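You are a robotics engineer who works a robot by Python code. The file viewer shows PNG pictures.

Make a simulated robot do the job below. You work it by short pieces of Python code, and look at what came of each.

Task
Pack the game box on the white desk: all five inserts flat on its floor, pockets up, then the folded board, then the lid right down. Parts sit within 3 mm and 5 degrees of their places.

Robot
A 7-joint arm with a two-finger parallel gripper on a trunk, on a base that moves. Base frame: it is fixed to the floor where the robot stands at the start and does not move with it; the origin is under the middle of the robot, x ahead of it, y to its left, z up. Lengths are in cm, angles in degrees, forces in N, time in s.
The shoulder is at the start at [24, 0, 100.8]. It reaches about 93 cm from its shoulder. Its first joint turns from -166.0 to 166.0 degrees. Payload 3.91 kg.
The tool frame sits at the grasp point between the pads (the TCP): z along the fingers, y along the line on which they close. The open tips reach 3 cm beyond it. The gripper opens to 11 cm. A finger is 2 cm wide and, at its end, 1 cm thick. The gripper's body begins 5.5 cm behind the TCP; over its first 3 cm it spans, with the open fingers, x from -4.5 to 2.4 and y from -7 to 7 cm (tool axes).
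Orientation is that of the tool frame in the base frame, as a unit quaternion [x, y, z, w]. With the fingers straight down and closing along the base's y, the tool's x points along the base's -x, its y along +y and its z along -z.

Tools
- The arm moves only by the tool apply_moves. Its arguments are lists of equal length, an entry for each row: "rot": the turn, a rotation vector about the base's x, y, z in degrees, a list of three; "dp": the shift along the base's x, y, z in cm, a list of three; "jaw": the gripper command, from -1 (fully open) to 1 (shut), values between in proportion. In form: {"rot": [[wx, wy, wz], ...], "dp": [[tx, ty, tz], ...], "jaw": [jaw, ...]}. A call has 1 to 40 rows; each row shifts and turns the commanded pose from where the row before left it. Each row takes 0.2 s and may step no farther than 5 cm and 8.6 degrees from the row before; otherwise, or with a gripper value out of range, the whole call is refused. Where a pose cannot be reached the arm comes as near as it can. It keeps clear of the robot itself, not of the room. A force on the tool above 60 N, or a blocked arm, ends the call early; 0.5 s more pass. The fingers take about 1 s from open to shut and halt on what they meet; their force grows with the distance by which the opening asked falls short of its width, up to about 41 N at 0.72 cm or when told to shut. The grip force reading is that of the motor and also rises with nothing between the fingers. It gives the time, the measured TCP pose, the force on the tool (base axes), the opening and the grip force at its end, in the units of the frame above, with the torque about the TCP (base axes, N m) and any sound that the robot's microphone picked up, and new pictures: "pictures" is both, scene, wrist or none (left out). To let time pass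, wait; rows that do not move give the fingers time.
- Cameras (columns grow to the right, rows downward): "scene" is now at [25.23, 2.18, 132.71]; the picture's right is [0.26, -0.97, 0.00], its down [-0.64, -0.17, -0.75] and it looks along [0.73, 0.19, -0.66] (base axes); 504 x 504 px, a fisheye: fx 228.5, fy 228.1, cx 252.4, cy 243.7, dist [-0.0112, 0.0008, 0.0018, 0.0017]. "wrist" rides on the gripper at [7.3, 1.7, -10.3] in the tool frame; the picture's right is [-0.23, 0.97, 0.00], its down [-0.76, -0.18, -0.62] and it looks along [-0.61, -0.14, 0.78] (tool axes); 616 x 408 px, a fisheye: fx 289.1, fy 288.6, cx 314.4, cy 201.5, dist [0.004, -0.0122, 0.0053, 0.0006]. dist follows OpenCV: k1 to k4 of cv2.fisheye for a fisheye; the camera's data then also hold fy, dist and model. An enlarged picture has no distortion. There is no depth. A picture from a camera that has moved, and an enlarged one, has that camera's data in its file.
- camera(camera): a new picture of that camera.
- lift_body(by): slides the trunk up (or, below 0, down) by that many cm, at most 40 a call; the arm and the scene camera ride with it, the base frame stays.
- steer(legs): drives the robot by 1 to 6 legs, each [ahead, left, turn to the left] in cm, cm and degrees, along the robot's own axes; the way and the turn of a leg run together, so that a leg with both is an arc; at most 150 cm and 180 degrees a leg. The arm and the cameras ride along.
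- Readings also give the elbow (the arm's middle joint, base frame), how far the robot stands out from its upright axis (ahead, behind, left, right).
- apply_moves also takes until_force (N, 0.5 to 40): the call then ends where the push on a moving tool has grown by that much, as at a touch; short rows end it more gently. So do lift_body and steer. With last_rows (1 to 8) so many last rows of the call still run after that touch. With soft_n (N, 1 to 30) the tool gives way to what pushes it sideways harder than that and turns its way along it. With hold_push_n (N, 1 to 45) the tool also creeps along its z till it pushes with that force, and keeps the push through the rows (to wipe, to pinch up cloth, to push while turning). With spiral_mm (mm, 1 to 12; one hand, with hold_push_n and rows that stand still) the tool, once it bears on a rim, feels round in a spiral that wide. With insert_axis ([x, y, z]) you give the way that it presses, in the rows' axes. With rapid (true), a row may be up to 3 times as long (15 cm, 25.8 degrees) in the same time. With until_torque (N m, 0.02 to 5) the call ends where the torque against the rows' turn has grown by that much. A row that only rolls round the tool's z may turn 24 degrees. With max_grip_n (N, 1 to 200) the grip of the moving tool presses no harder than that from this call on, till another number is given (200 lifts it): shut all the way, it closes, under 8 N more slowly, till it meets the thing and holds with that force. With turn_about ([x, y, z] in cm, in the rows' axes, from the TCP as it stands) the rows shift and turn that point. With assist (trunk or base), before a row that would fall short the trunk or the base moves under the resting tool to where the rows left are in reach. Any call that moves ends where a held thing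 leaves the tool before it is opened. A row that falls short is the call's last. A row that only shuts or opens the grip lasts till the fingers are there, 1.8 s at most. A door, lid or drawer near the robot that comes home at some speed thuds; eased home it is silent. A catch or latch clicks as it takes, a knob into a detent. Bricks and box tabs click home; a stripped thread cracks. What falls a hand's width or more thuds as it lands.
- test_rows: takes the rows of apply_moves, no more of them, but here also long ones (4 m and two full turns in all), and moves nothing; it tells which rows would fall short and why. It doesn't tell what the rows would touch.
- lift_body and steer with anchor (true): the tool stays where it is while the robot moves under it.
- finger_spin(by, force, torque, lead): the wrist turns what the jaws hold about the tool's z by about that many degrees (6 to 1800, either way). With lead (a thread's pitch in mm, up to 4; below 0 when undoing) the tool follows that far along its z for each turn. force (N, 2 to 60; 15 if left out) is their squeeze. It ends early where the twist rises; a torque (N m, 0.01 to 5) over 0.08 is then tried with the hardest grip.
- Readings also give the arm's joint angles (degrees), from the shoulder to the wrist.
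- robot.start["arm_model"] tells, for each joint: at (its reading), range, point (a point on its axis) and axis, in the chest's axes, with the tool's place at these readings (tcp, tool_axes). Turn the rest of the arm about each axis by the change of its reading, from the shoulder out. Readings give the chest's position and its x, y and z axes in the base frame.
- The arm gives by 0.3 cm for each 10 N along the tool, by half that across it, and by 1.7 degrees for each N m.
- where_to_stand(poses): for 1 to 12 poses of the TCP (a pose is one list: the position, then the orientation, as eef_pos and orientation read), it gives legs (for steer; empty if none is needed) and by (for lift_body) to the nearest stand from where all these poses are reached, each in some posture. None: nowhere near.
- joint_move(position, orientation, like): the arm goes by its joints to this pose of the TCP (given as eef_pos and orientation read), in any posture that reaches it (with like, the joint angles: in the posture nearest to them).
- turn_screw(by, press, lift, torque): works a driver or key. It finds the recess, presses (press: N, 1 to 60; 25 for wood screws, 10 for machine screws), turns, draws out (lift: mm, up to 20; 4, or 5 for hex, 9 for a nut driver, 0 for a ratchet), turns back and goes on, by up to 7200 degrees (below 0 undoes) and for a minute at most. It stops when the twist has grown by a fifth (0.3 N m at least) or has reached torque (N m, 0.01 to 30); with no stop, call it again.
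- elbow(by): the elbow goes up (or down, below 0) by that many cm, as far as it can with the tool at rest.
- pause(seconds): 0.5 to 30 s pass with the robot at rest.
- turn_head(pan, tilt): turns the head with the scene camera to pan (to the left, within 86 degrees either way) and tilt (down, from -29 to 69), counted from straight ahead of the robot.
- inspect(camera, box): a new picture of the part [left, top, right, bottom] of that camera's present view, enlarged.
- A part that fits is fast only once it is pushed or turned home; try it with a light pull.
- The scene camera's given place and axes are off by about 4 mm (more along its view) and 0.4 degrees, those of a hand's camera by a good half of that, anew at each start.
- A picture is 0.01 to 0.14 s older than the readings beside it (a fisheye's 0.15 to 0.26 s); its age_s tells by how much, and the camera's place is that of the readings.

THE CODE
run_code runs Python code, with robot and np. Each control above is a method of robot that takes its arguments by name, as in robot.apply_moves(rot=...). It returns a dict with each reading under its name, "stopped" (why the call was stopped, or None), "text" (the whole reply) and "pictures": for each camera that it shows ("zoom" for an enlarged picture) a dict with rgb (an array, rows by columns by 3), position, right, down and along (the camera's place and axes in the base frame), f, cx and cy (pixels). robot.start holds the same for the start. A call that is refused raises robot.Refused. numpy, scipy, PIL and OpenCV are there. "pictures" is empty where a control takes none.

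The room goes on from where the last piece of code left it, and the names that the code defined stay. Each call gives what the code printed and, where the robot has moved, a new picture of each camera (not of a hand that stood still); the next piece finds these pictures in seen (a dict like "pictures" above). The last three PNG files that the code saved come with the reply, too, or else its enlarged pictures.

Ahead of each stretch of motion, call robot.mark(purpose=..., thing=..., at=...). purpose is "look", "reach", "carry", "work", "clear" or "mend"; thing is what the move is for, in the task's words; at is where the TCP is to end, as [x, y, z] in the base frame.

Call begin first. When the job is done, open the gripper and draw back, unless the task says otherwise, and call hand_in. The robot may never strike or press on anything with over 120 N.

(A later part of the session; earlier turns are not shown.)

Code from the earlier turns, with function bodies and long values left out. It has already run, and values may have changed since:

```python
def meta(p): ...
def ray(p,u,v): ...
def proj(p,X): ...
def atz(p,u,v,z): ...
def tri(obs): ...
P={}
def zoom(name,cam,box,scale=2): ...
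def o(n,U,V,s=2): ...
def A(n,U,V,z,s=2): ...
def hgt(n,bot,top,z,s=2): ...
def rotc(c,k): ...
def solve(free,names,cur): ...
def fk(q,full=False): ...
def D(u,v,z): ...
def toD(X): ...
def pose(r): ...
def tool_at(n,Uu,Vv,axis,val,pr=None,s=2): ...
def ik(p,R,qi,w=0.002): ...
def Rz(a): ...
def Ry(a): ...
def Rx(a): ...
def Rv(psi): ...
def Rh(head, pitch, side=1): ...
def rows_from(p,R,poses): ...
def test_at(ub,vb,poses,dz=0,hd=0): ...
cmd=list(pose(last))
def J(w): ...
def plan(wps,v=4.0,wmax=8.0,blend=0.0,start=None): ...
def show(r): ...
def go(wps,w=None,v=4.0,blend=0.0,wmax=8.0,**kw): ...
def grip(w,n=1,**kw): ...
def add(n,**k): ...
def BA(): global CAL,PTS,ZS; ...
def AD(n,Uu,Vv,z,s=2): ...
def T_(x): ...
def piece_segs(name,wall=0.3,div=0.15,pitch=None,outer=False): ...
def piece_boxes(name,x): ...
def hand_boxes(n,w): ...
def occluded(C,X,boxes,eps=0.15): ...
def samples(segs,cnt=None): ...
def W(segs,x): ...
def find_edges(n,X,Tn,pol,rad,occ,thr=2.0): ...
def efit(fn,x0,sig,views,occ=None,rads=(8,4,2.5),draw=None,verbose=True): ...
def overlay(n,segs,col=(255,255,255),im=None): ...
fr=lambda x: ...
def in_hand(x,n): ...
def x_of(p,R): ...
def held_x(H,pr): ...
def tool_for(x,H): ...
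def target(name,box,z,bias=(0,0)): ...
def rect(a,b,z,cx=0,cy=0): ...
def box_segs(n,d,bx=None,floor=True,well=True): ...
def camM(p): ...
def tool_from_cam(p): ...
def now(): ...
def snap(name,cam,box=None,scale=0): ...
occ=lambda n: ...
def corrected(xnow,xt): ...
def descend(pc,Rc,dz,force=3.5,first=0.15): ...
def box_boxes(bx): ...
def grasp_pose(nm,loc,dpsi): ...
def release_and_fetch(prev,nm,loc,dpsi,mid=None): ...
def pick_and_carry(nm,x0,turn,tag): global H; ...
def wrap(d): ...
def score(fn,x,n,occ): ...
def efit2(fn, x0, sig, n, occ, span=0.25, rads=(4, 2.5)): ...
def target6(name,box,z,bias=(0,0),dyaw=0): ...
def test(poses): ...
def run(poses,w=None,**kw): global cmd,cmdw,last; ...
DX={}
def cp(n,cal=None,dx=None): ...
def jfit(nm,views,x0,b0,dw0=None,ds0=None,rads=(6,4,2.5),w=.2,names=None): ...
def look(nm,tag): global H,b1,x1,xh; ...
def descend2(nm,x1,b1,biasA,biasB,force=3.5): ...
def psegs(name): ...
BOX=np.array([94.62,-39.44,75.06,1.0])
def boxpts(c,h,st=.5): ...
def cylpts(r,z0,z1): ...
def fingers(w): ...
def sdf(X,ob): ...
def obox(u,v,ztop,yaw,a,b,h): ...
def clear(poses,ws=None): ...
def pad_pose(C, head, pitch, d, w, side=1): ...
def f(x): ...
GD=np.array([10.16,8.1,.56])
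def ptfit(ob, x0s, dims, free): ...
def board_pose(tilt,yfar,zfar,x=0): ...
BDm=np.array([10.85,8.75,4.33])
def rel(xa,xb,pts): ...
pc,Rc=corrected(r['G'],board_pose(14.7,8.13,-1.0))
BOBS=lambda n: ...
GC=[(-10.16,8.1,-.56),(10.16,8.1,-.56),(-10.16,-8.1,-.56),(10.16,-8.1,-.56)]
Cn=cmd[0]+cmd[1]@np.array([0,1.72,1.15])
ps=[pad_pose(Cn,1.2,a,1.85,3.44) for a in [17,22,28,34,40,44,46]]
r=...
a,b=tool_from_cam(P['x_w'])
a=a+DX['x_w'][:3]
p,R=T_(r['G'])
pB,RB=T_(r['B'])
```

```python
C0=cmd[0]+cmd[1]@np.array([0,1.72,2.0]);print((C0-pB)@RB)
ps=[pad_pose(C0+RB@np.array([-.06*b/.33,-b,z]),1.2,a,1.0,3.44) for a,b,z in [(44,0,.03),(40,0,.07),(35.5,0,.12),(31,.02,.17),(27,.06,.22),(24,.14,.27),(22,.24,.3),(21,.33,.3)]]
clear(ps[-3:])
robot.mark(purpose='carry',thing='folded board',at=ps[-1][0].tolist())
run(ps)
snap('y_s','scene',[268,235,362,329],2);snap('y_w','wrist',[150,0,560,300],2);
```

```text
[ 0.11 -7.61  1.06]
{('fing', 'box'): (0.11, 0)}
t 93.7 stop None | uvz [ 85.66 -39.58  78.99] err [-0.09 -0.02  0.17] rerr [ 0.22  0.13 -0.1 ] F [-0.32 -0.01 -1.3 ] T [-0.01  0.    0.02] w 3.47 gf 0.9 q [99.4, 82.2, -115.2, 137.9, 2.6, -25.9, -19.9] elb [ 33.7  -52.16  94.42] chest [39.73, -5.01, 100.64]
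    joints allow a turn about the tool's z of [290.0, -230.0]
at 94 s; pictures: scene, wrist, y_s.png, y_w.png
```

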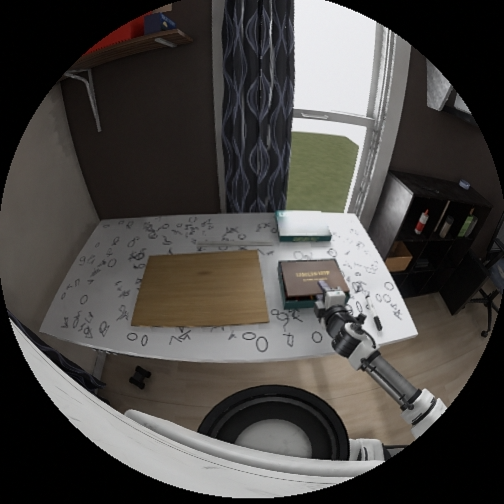

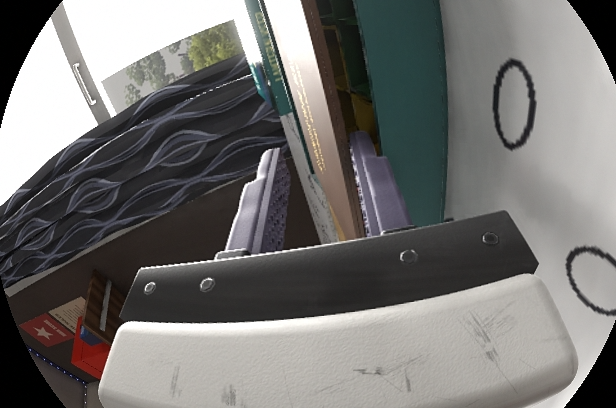

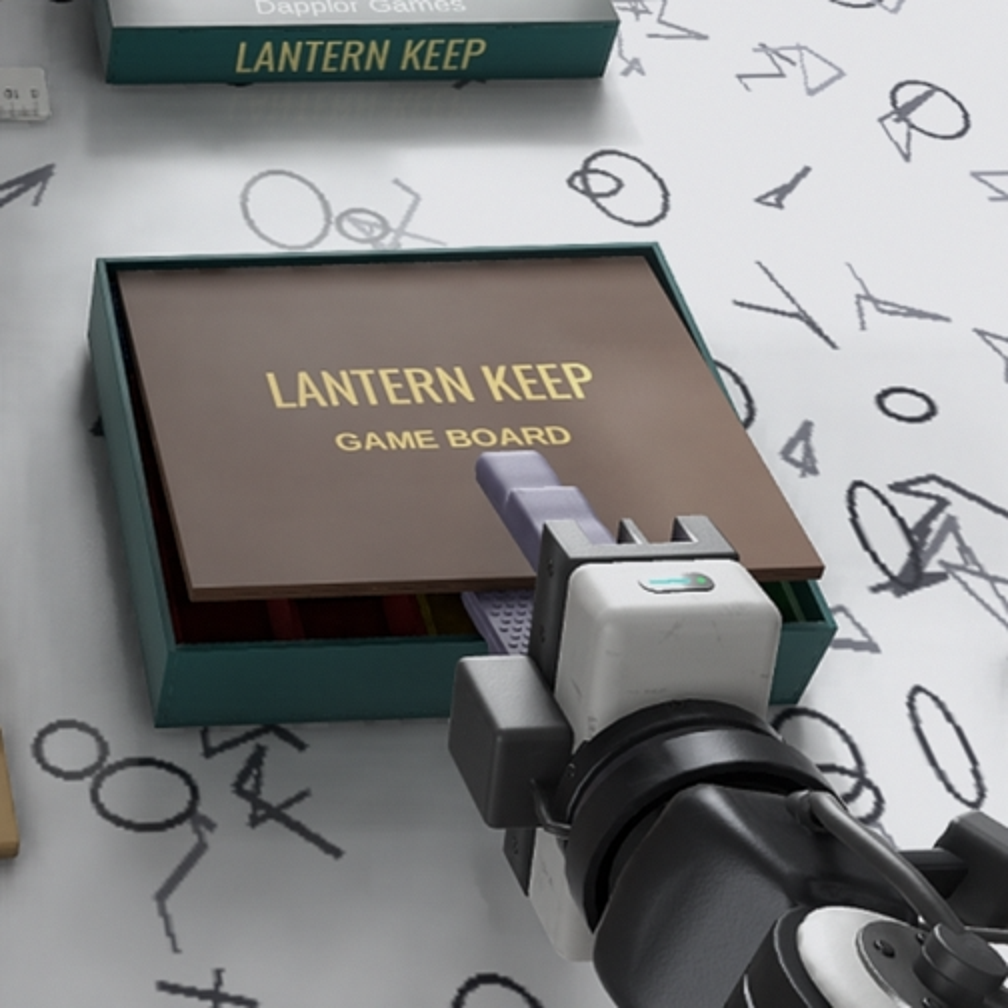

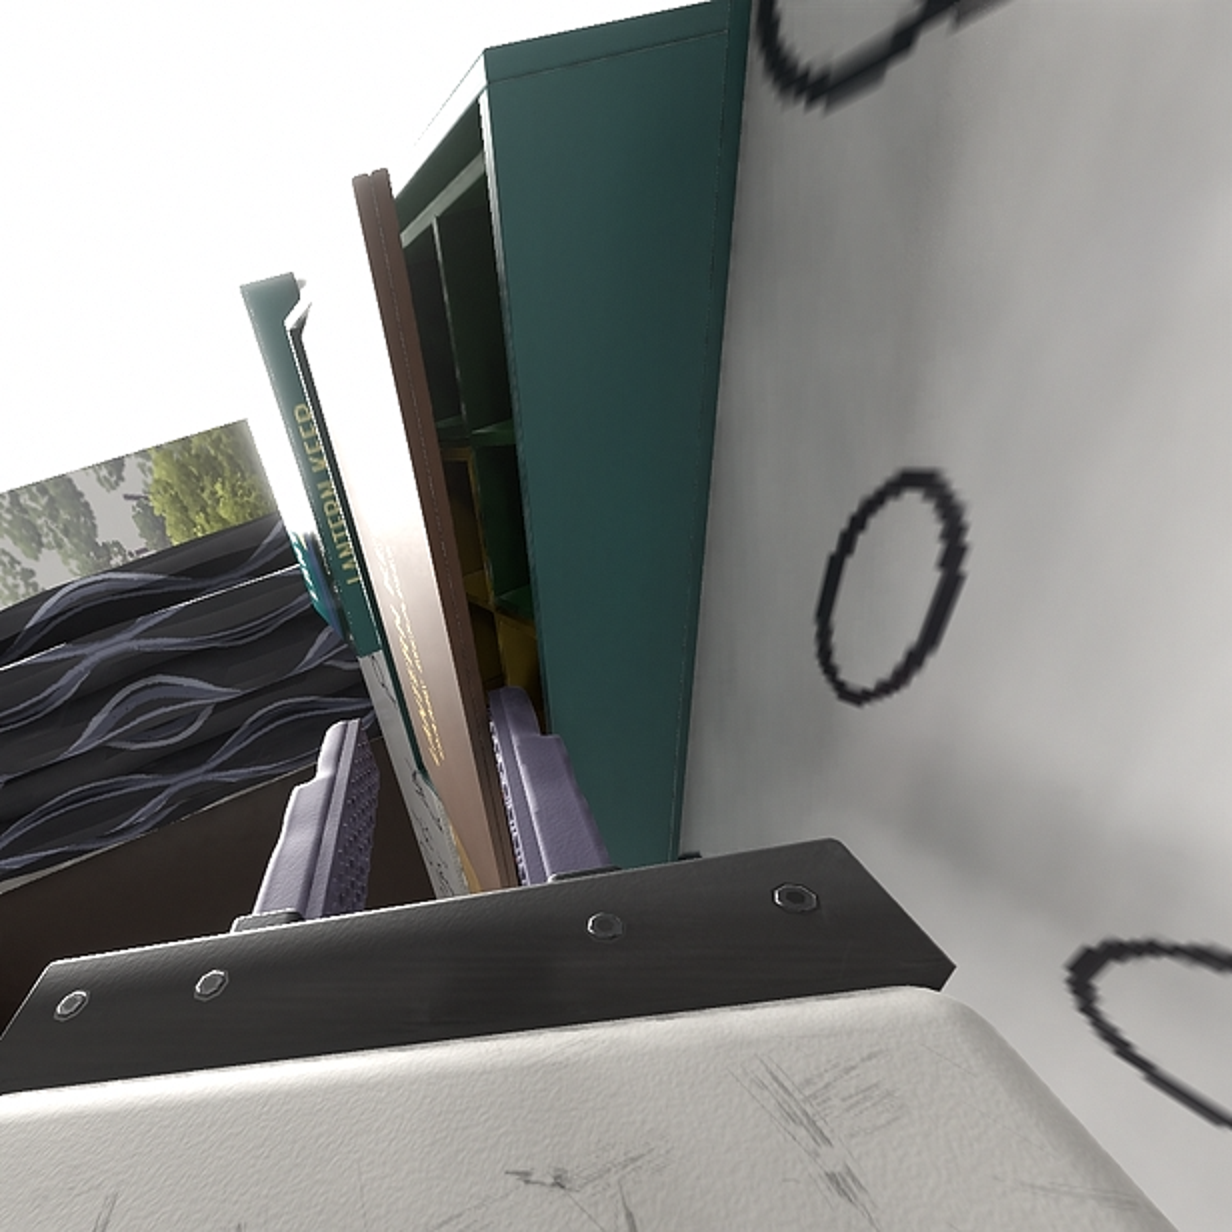

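```python
r=ptfit([('y_s','G',(-1,-1,0),191,586),('y_s','G',(-1,-1,1),190,601),('y_s','G',(-1,1,0),116,270.5),('y_s','G',(1,1,0),644,256),('y_s','G',(1,-1,0),824,566),
('y_w','G',(1,-1,0),351,177),('y_w','G',(1,-1,1),388,167),('y_w','G',(1,1,0),301,334),('y_w','B',(1,-1,0),484,48)]+BOBS('y_s'),{'G':r['G'],'B':np.r_[BOX,0,0]},{'G':GD,'B':BDm},{'G':[.5,.3,.2,.5,.1,1],'B':[.1,.1,.05,.2,.01,.01]})
print(rel(r['G'],r['B'],GC))
a,b=tool_from_cam(P['y_w']);a=a+DX['y_w'][:3]
p,R=T_(r['G']);print('edge in tool',b.T@(p+R@np.array([0,-8.1,-.56])-a))
pB,RB=T_(r['B']);print('tip',(a+b@np.array([0,1.73,3])-pB)@RB,(a+b@np.array([0,2.65,3])-pB)@RB)
for n in ['w_s','x_s','y_s']:
    im=P[n]['rgb'].astype(float)[...,0];out=[]
    for c in(80,190,300):
        pr=im[120:145,c-4:c+5].mean(1);g=np.gradient(pr);k=g.argmax();out.append(2*(120+k+.5*(g[k-1]-g[k+1])/(g[k-1]-2*g[k]+g[k+1])))
    print(n,np.array(out))
```

```text
res [[1.1, 1.3], [0.6, -1.3], [2.1, 0.5], [0.1, -0.3], [0.1, -0.1], [1.2, 0.5], [-0.9, 0.3], [0.2, 0.7], [0.3, -0.9], [-1.3, -1.0], [-0.8, -0.7], [-0.4, 1.4], [-1.7, -1.3], [0.3, 0.9]]
{'G': array([ 95.23, -39.54,  75.79,   0.78,  -0.27,   7.9 ]), 'B': array([ 94.81, -39.42,  75.11,   1.02,  -0.  ,   0.  ]), 'scene': array([ 0.  , -0.02,  0.04,  0.02, -0.05, -0.02]), 'wrist': array([-0.09, -0.02, -0.12, -0.08,  0.26,  0.19])}
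[[ -9.99   8.41  -1.03]
 [ 10.33   8.33  -0.97]
 [-10.06  -7.64   1.2 ]
 [ 10.26  -7.72   1.26]]
edge in tool [0.06 1.74 2.34]
tip [ 0.04 -7.06  1.  ] [ 0.04 -7.39  0.14]
w_s [272.17 264.57 257.77]
x_s [267.83 261.6  255.25]
y_s [268.68 262.33 256.38]
at 94 s; pictures: none, as the robot has not moved
```

```python
C1=cmd[0]+cmd[1]@np.array([0,1.72,2.3])
robot.mark(purpose='mend',thing='folded board',at=pad_pose(C1+RB@np.array([-.13,0,1.55]),1.0,13.5,1.1,.54)[0].tolist())
ps=[];ws=[]
for s_ in [.2,.5,.8,1.0]:
    w=3.44+(0.54-3.44)*s_
    ps.append(pad_pose(C1+RB@np.array([0,.29*s_,1.6*s_]),1.2-.3*s_,21-7.5*s_,.7+.4*s_,w));ws.append(max(w,1.2))
ps+=[ps[-1]];ws+=[0]
clear(ps,[3.44]*5)
run(ps,ws)
snap('z_s','scene',[268,235,362,329],2);snap('z_w','wrist',[150,0,560,300],2);
```

```text
{('fing', 'box'): (0.17, 0)}
t 95.6 stop None | uvz [ 85.73 -39.59  78.63] err [-0.05 -0.03 -0.07] rerr [ 0.07  0.14 -0.06] F [-1.07 -0.1  -0.6 ] T [-0.02  0.04  0.01] w 0.54 gf 41.3 q [104.4, 72.8, -117.0, 136.6, -5.9, -21.7, -22.1] elb [ 31.21 -49.77  88.2 ] chest [39.72, -5.01, 100.64]
    joints allow a turn about the tool's z of [90.0, -230.0]
at 96 s; pictures: scene, wrist, z_s.png, z_w.png
```

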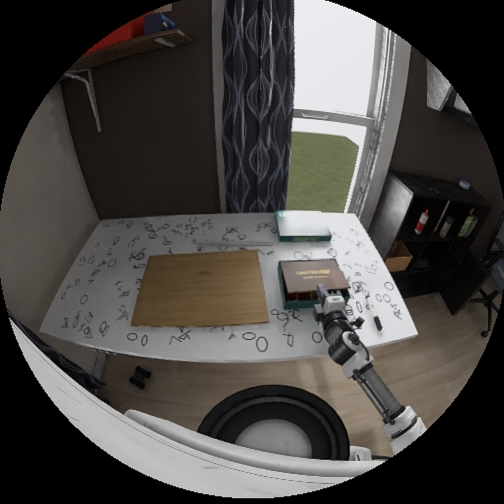

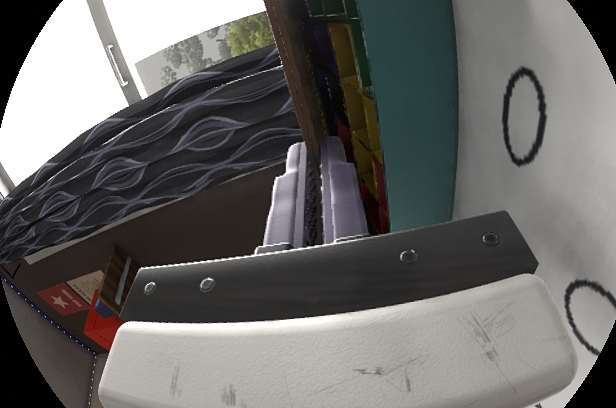

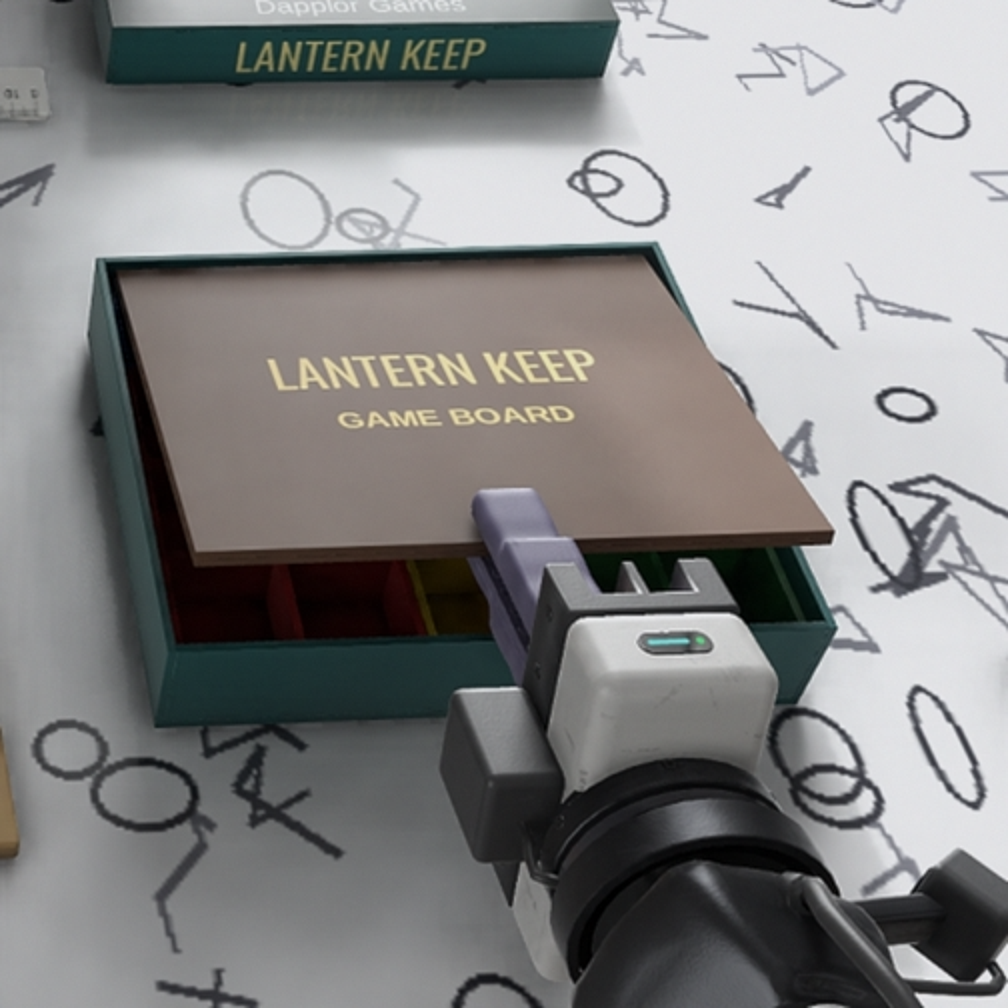

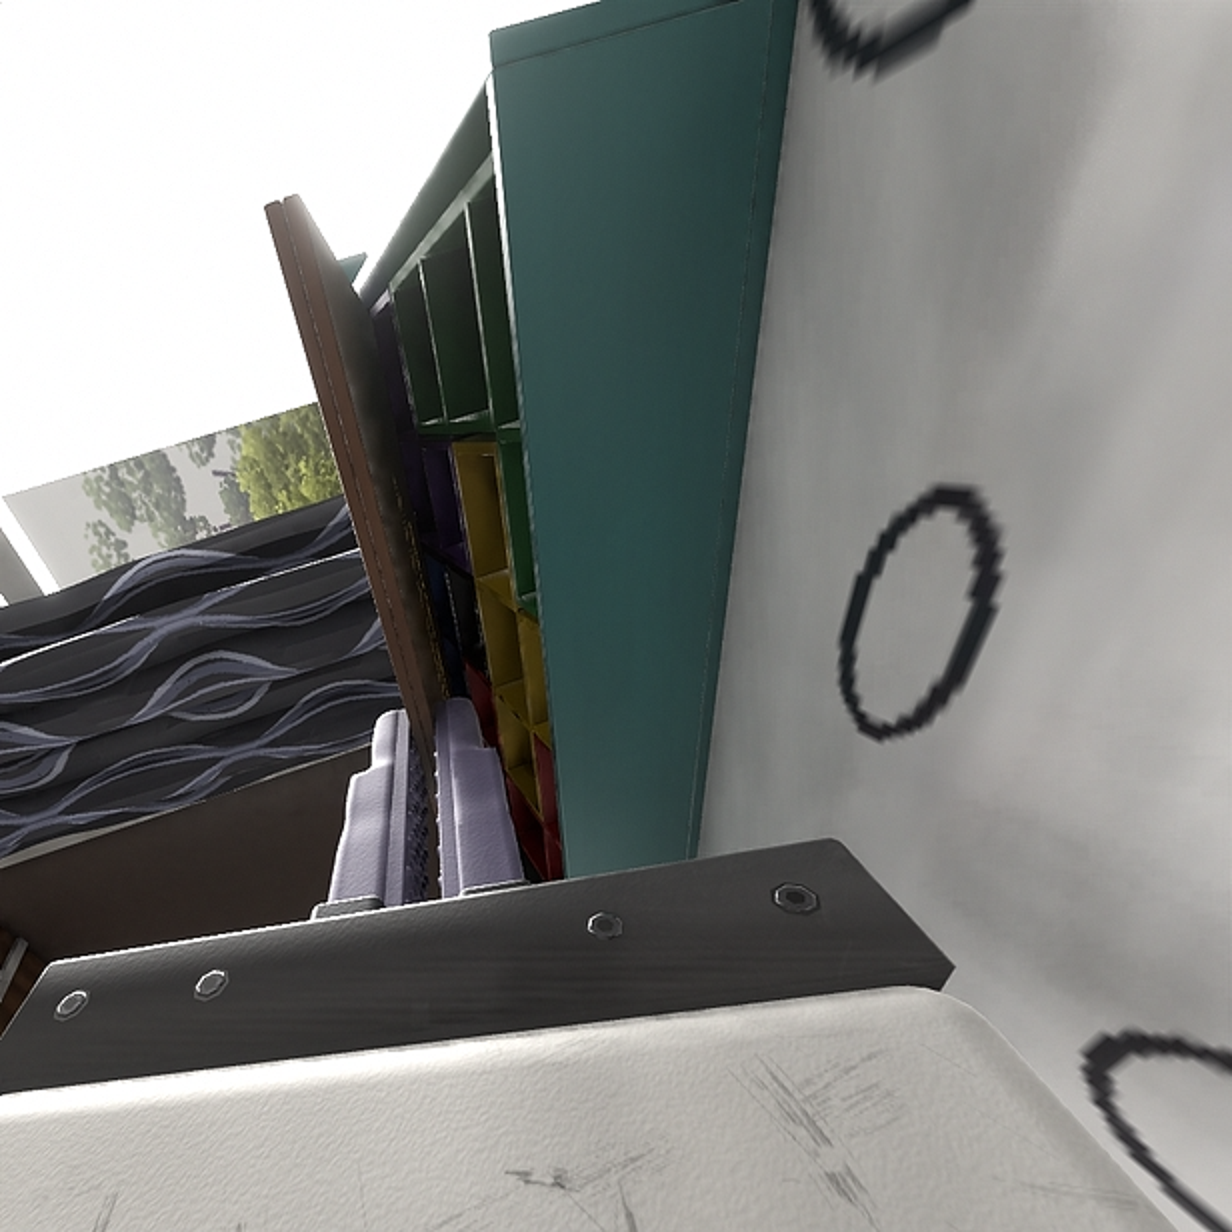

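```python
r=ptfit([('z_s','G',(-1,-1,0),195,552),('z_s','G',(-1,-1,1),194,567),('z_s','G',(-1,1,0),116,269),('z_s','G',(1,1,0),644,255),('z_s','G',(1,-1,0),836,530),
('z_w','G',(1,-1,0),263,207),('z_w','G',(1,-1,1),298,193),('z_w','B',(1,-1,0),489,32)]+BOBS('z_s'),{'G':board_pose(13.5,8.3,-1.03),'B':np.r_[BOX,0,0]},{'G':GD,'B':BDm},{'G':[.5,.3,.2,.5,.1,1],'B':[.1,.1,.05,.2,.01,.01]})
c=rel(r['G'],r['B'],GC);print(c)
d=np.array([-c[:,0].mean(),8.03-c[:2,1].mean(),0.05]);print(d)
assert np.linalg.norm(d)<.5
go([(cmd[0]+RB@d,cmd[1])])
robot.mark(purpose='carry',thing='folded board',at=cmd[0].tolist())
run([tuple(cmd)]*2,[1.8,3.3])
snap('A_s','scene',[268,235,362,329],2);snap('A_w','wrist',[150,0,560,300],2);
def faredge(n):
    im=P[n]['rgb'].astype(float)[...,0];out=[]
    for c in(80,190,300):
        pr=im[120:145,c-4:c+5].mean(1);g=np.gradient(pr);k=g.argmax();out.append(2*(120+k+.5*(g[k-1]-g[k+1])/(g[k-1]-2*g[k]+g[k+1])))
    print(n,np.array(out))
for n in['w_s','x_s','A_s']:faredge(n)
```

```text
res [[1.2, 0.4], [0.9, -0.8], [1.3, 0.8], [-0.4, -0.5], [-0.5, 0.7], [0.2, -0.3], [-0.1, 1.0], [0.8, -0.7], [-1.2, -1.1], [-0.5, -0.9], [-0.2, 1.4], [-1.4, -1.2], [0.8, 0.7]]
{'G': array([ 95.34, -39.49,  76.61,   0.94,  -0.25,  12.98]), 'B': array([ 94.82, -39.4 ,  75.14,   1.06,  -0.  ,   0.  ]), 'scene': array([ 0.01, -0.03,  0.04,  0.02, -0.06, -0.  ]), 'wrist': array([-0.09, -0.03, -0.19, -0.1 ,  0.36, -0.01])}
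[[-10.04   8.31  -0.91]
 [ 10.28   8.28  -0.9 ]
 [-10.07  -7.47   2.73]
 [ 10.25  -7.51   2.74]]
[-0.1  -0.26  0.05]
t 96.2 stop None | uvz [ 85.51 -39.52  78.87] err [-0.01 -0.06  0.12] rerr [-0.03  0.27 -0.05] F [-0.41  0.02 -0.5 ] T [-0.    0.03  0.  ] w 0.53 gf 41.4 q [104.8, 73.1, -117.1, 137.0, -5.8, -21.8, -22.1] elb [ 31.44 -49.69  88.33] chest [39.73, -5.01, 100.64]
    joints allow a turn about the tool's z of [90.0, -230.0]
t 97.4 stop None | uvz [ 85.52 -39.51  78.84] err [ 0.   -0.06  0.09] rerr [-0.03  0.27 -0.05] F [ 0.53 -0.68 -1.5 ] T [ 0.02  0.03 -0.03] w 3.36 gf 0.6 q [104.7, 73.1, -117.2, 137.0, -5.8, -21.9, -22.1] elb [ 31.24 -49.52  88.61] chest [39.72, -5.01, 100.64]
    mean force [0.02, 0.06, -0.51]
    joints allow a turn about the tool's z of [90.0, -230.0]
w_s [272.17 264.57 257.77]
x_s [267.83 261.6  255.25]
A_s [273.75 267.17 261.39]
at 97 s; pictures: scene, wrist, A_s.png, A_w.png
```

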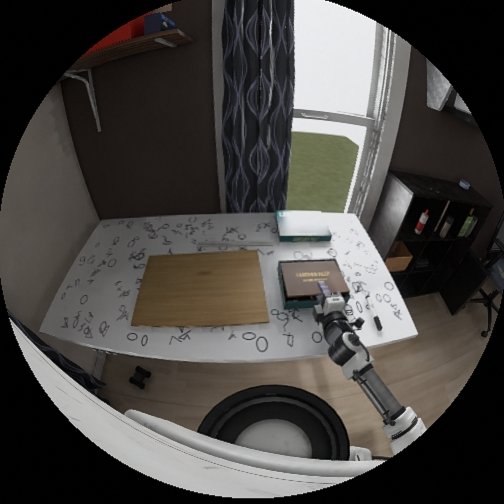

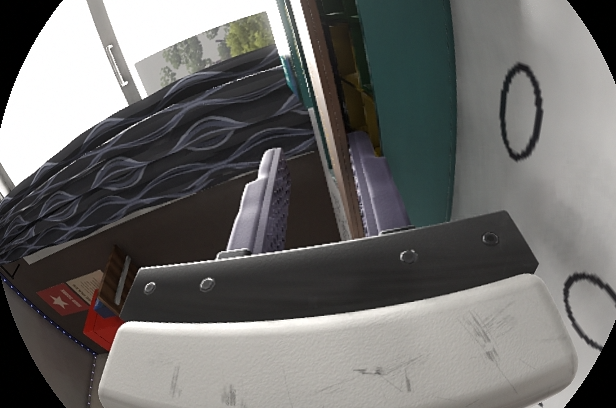

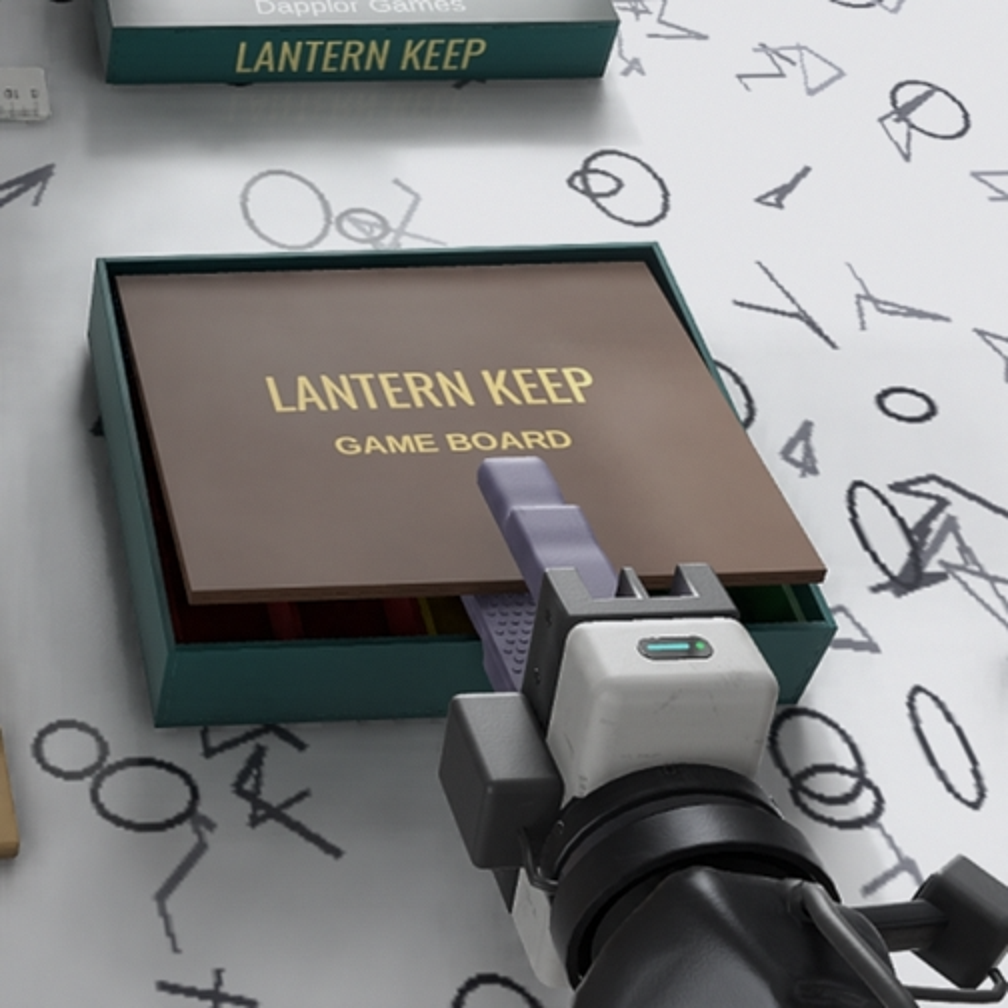

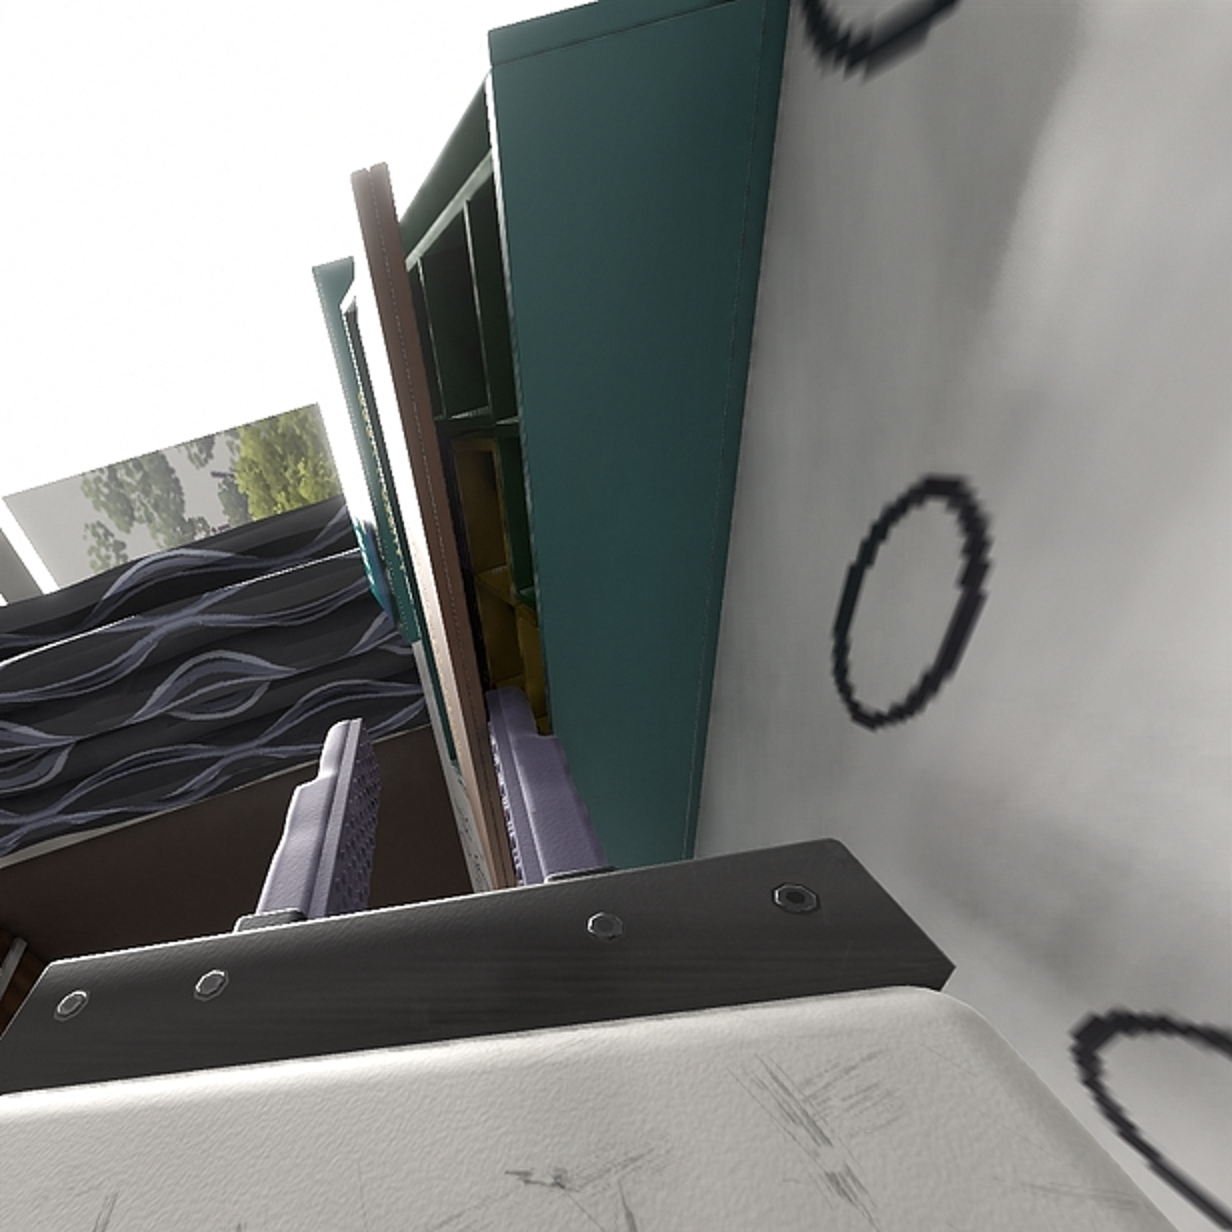

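```python
C2=cmd[0]+cmd[1]@np.array([0,1.66,2.0])
ps=[pad_pose(C2+RB@np.array([0,-b,z]),.9,a,1.0,3.32) for a,b,z in [(16,0,0),(20,0,0),(23,.05,0),(24,.4,0),(24,2.2,.1),(24,3.6,.8)]]
clear(ps)
robot.mark(purpose='clear',thing='folded board',at=ps[-1][0].tolist())
run(ps)
snap('B_s','scene',[268,235,362,329]);snap('B_s2','scene',[276,248,352,324],2);snap('B_w','wrist',[150,0,560,300],2);faredge('B_s')
snap('B_lid','scene',[272,185,382,295],2);
```

```text
{('fing', 'box'): (0.29, 3)}
t 99.0 stop None | uvz [ 82.31 -39.49  79.9 ] err [-0.01  0.02  0.11] rerr [ 0.05  0.11 -0.02] F [-0.46  0.56 -0.8 ] T [ 0.01 -0.03  0.02] w 3.31 gf 0.0 q [103.6, 88.2, -115.5, 142.7, 5.8, -25.4, -19.4] elb [ 30.52 -51.87  97.99] chest [39.71, -5.01, 100.64]
    joints allow a turn about the tool's z of [110.0, -110.0]
B_s [280.1  273.65 265.37]
at 99 s; pictures: scene, wrist, B_s2.png, B_w.png, B_lid.png
```

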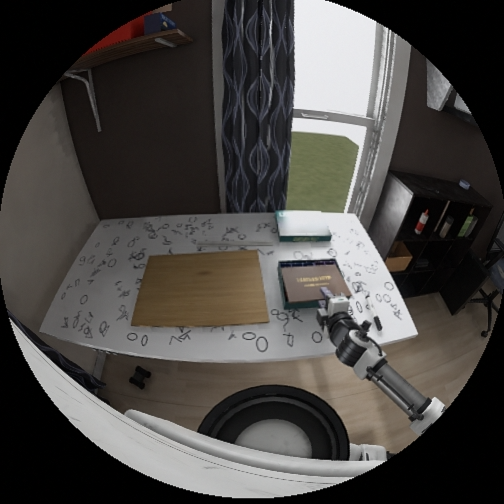

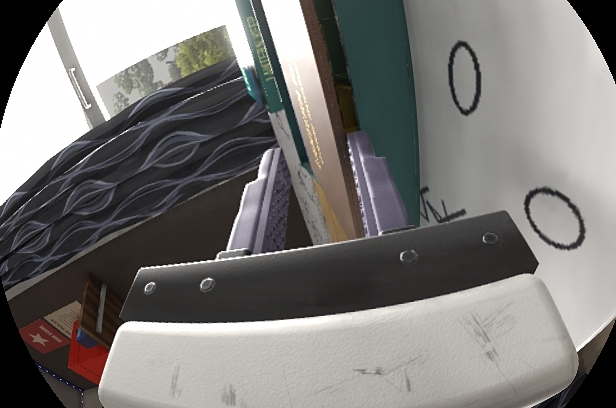

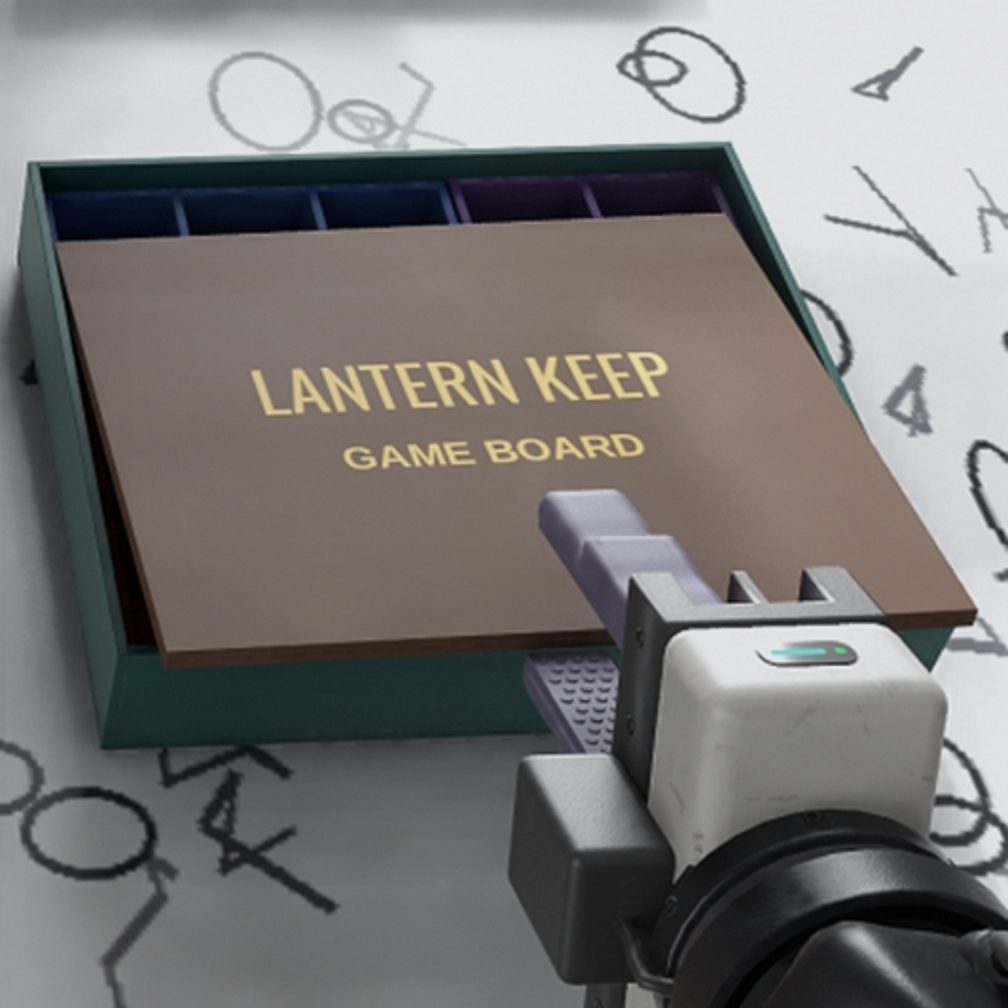

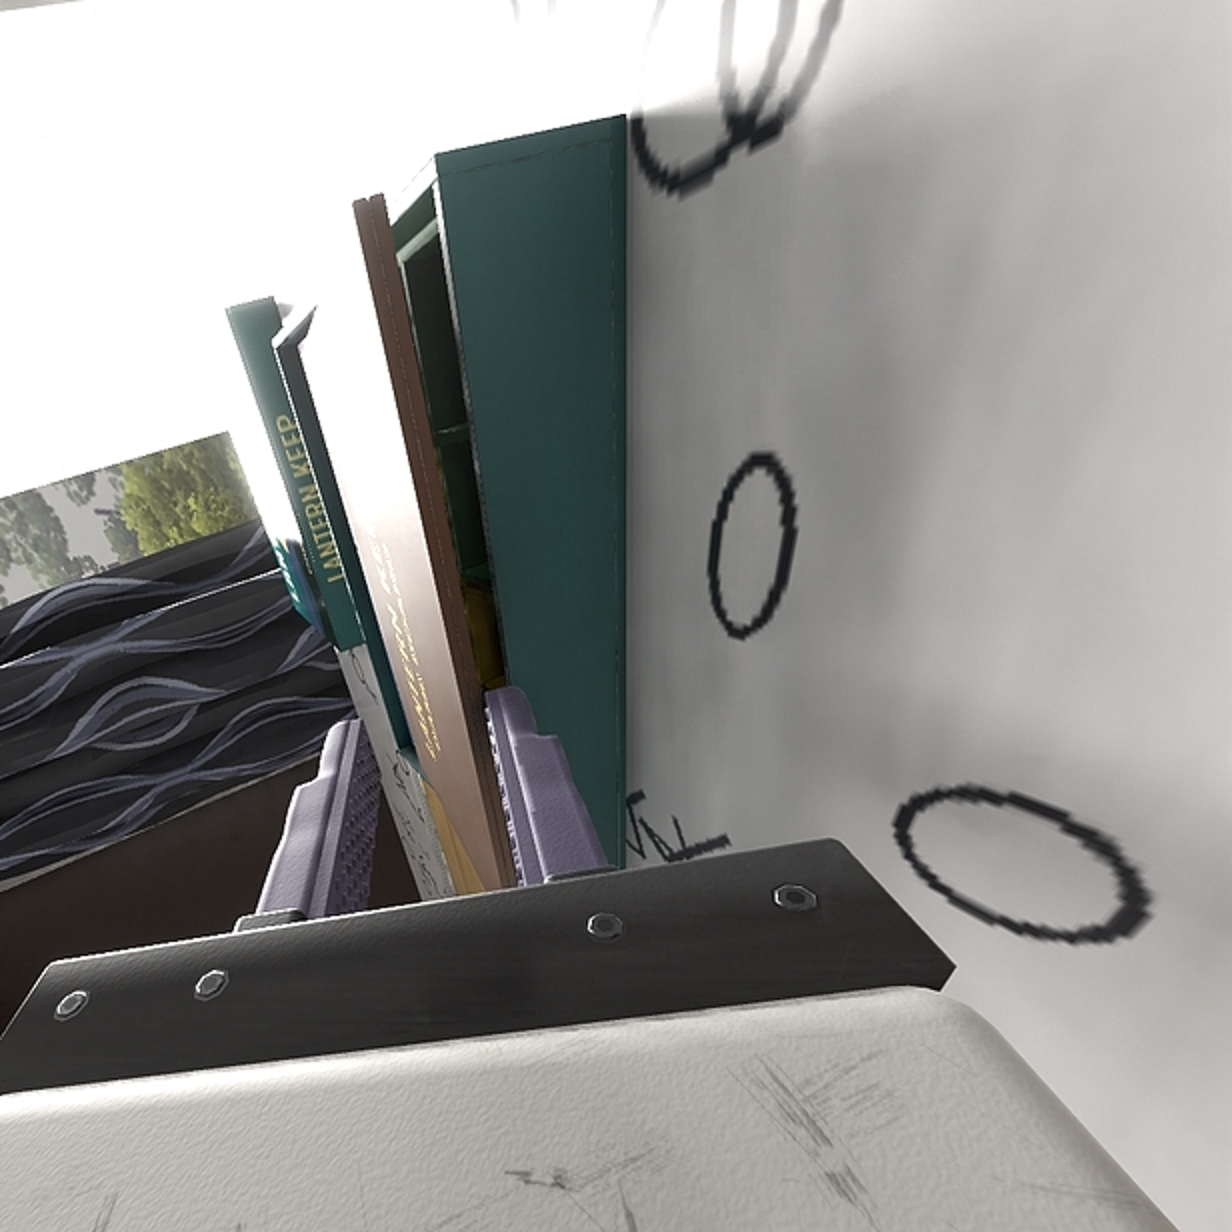

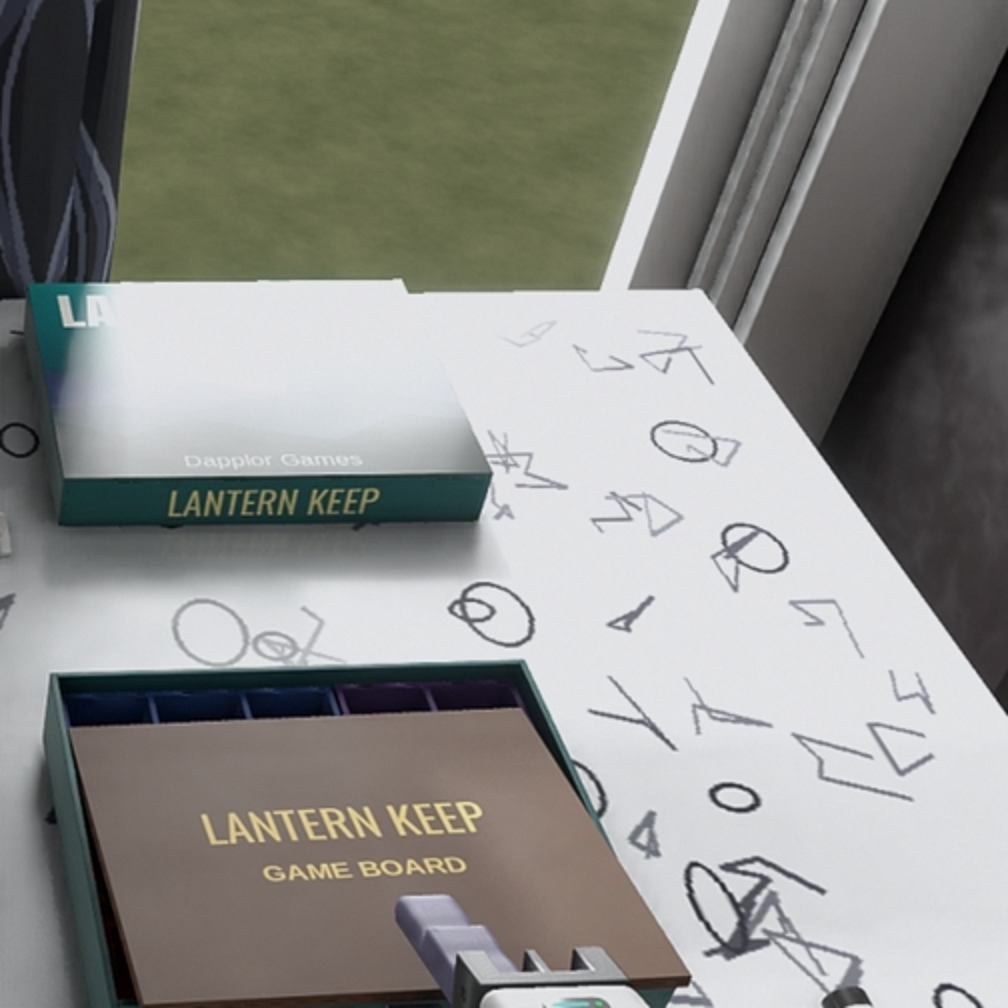

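```python
r=ptfit([('B_s2','G',(-1,-1,0),165,654),('B_s2','G',(-1,-1,1),163,669),('B_s2','G',(-1,1,0),56,241),('B_s2','G',(1,1,0),724,213),('B_s2','G',(1,-1,0),979,610),
('B_w','G',(1,-1,0),352,202),('B_w','G',(1,-1,1),384,192),('B_w','G',(1,1,0),298,348),('B_w','B',(1,-1,0),436,154),('B_w','B',(1,-1,1),627,114)]+BOBS('B_s')[:4],{'G':board_pose(11,5.6,-1.03),'B':np.r_[BOX,0,0]},{'G':GD,'B':BDm},{'G':[1,.5,.3,2,.1,2],'B':[.1,.1,.05,.2,.01,.01]})
c=rel(r['G'],r['B'],GC);print(c)
a,b=tool_from_cam(P['B_w']);a=a+DX['B_w'][:3]
p,R=T_(r['G']);print('edge in tool',b.T@(p+R@np.array([0,-8.1,-.56])-a))
pB,RB=T_(r['B']);print('tip',(a+b@np.array([0,1.66,3])-pB)@RB,(a+b@np.array([0,2.6,3])-pB)@RB)
snap('B_w2','wrist',[310,90,410,190],2);
```

```text
res [[1.3, -1.6], [1.4, -0.4], [-0.6, 1.0], [2.5, -0.1], [-0.8, 0.8], [0.9, -0.5], [-0.1, 0.9], [0.4, 2.7], [1.1, -1.7], [-1.8, -0.4], [-1.0, -0.7], [0.0, 0.1], [-1.3, 1.9], [-2.5, -0.8]]
{'G': array([ 92.65, -39.31,  76.07,   1.94,  -0.28,   9.37]), 'B': array([ 94.7 , -39.35,  75.09,   0.86,   0.  ,   0.  ]), 'scene': array([-0.03,  0.01,  0.05,  0.05,  0.  , -0.07]), 'wrist': array([-0.01, -0.06, -0.08, -0.1 ,  0.  ,  0.4 ])}
[[-10.38   5.66  -0.88]
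 [  9.94   6.05  -0.9 ]
 [-10.07 -10.32   1.75]
 [ 10.24  -9.93   1.74]]
edge in tool [0.04 1.6  3.39]
tip [  0.04 -10.51   1.85] [  0.04 -10.89   0.99]
at 99 s; pictures: B_w2.png
```

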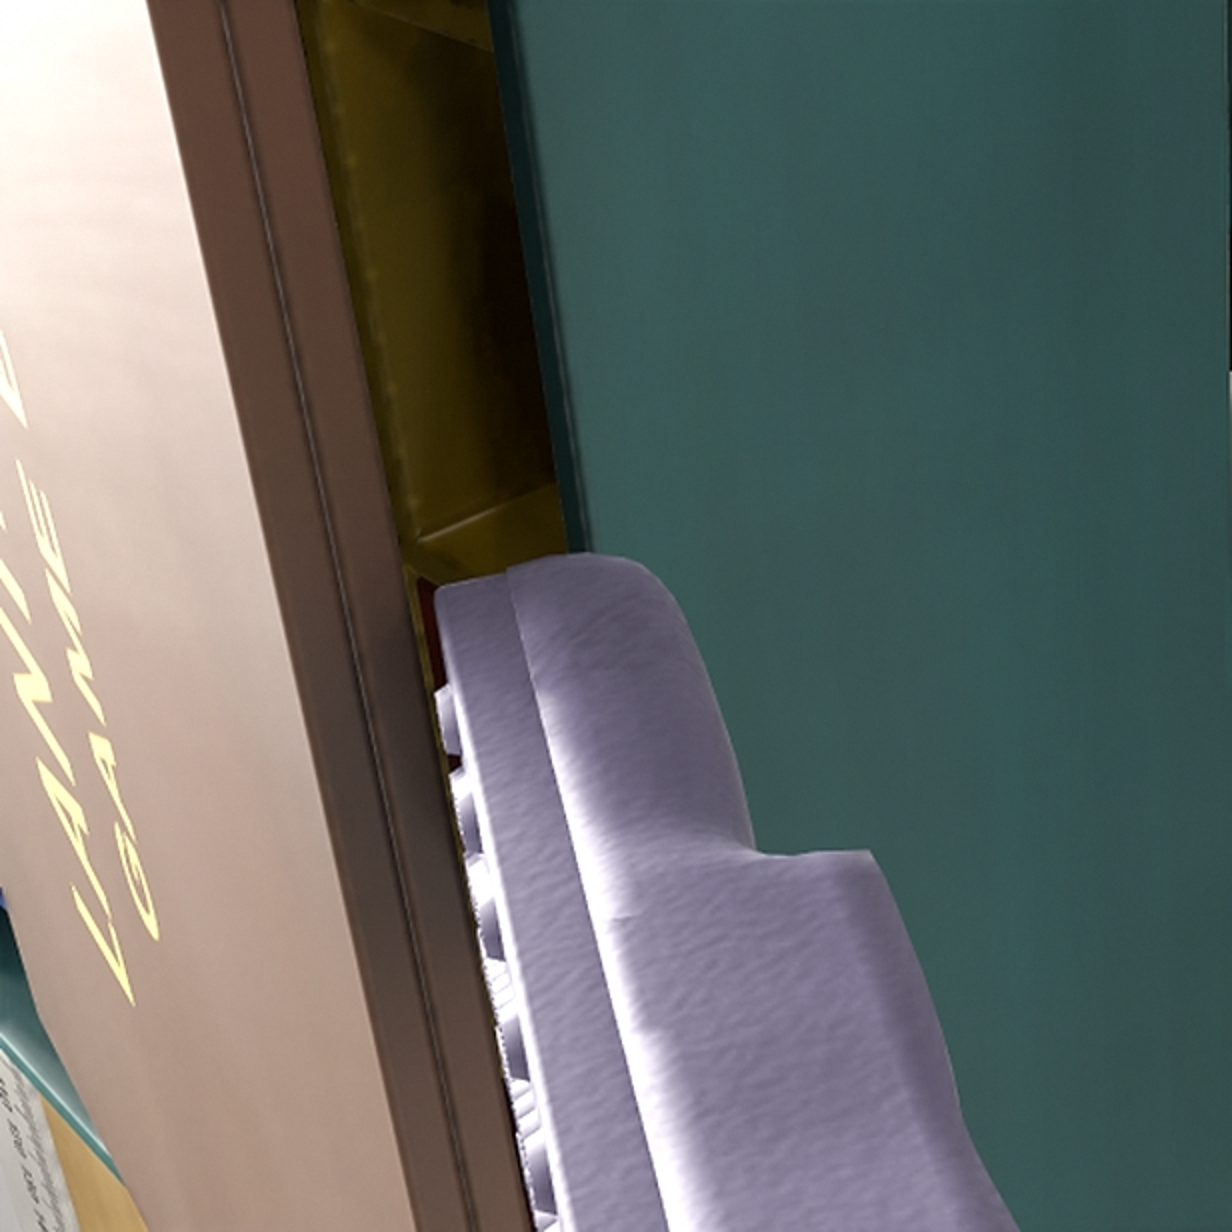

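```python
tg=cmd[0]+RB@np.array([0,2.15,-.5])
robot.mark(purpose='mend',thing='folded board',at=tg.tolist())
go([(tg,cmd[1])],v=.45)
snap('C_s','scene',[268,235,362,329],2);snap('C_w','wrist',[150,0,560,300],2);faredge('C_s')
```

```text
t 100.7 stop None | uvz [ 84.46 -39.48  79.55] err [-0.02 -0.    0.26] rerr [ 0.05  0.11 -0.02] F [-1.37 -0.74  3.1 ] T [-0.01 -0.03 -0.01] w 3.28 gf 0.0 q [99.6, 86.8, -114.7, 140.3, 6.2, -27.3, -19.1] elb [ 33.05 -52.74  97.25] chest [39.71, -5.01, 100.64]
    joints allow a turn about the tool's z of [290.0, -120.0]
Traceback (most recent call last):
  File "code58", line 4, in <module>
    snap('C_s','scene',[268,235,362,329],2);snap('C_w','wrist',[150,0,560,300],2);faredge('C_s')
                                                                                  ~~~~~~~^^^^^^^
  File "code55", line 13, in faredge
    pr=im[120:145,c-4:c+5].mean(1);g=np.gradient(pr);k=g.argmax();out.append(2*(120+k+.5*(g[k-1]-g[k+1])/(g[k-1]-2*g[k]+g[k+1])))
                                                                                                 ~^^^^^
IndexError: index 25 is out of bounds for axis 0 with size 25
at 101 s; pictures: scene, wrist, C_s.png, C_w.png
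```

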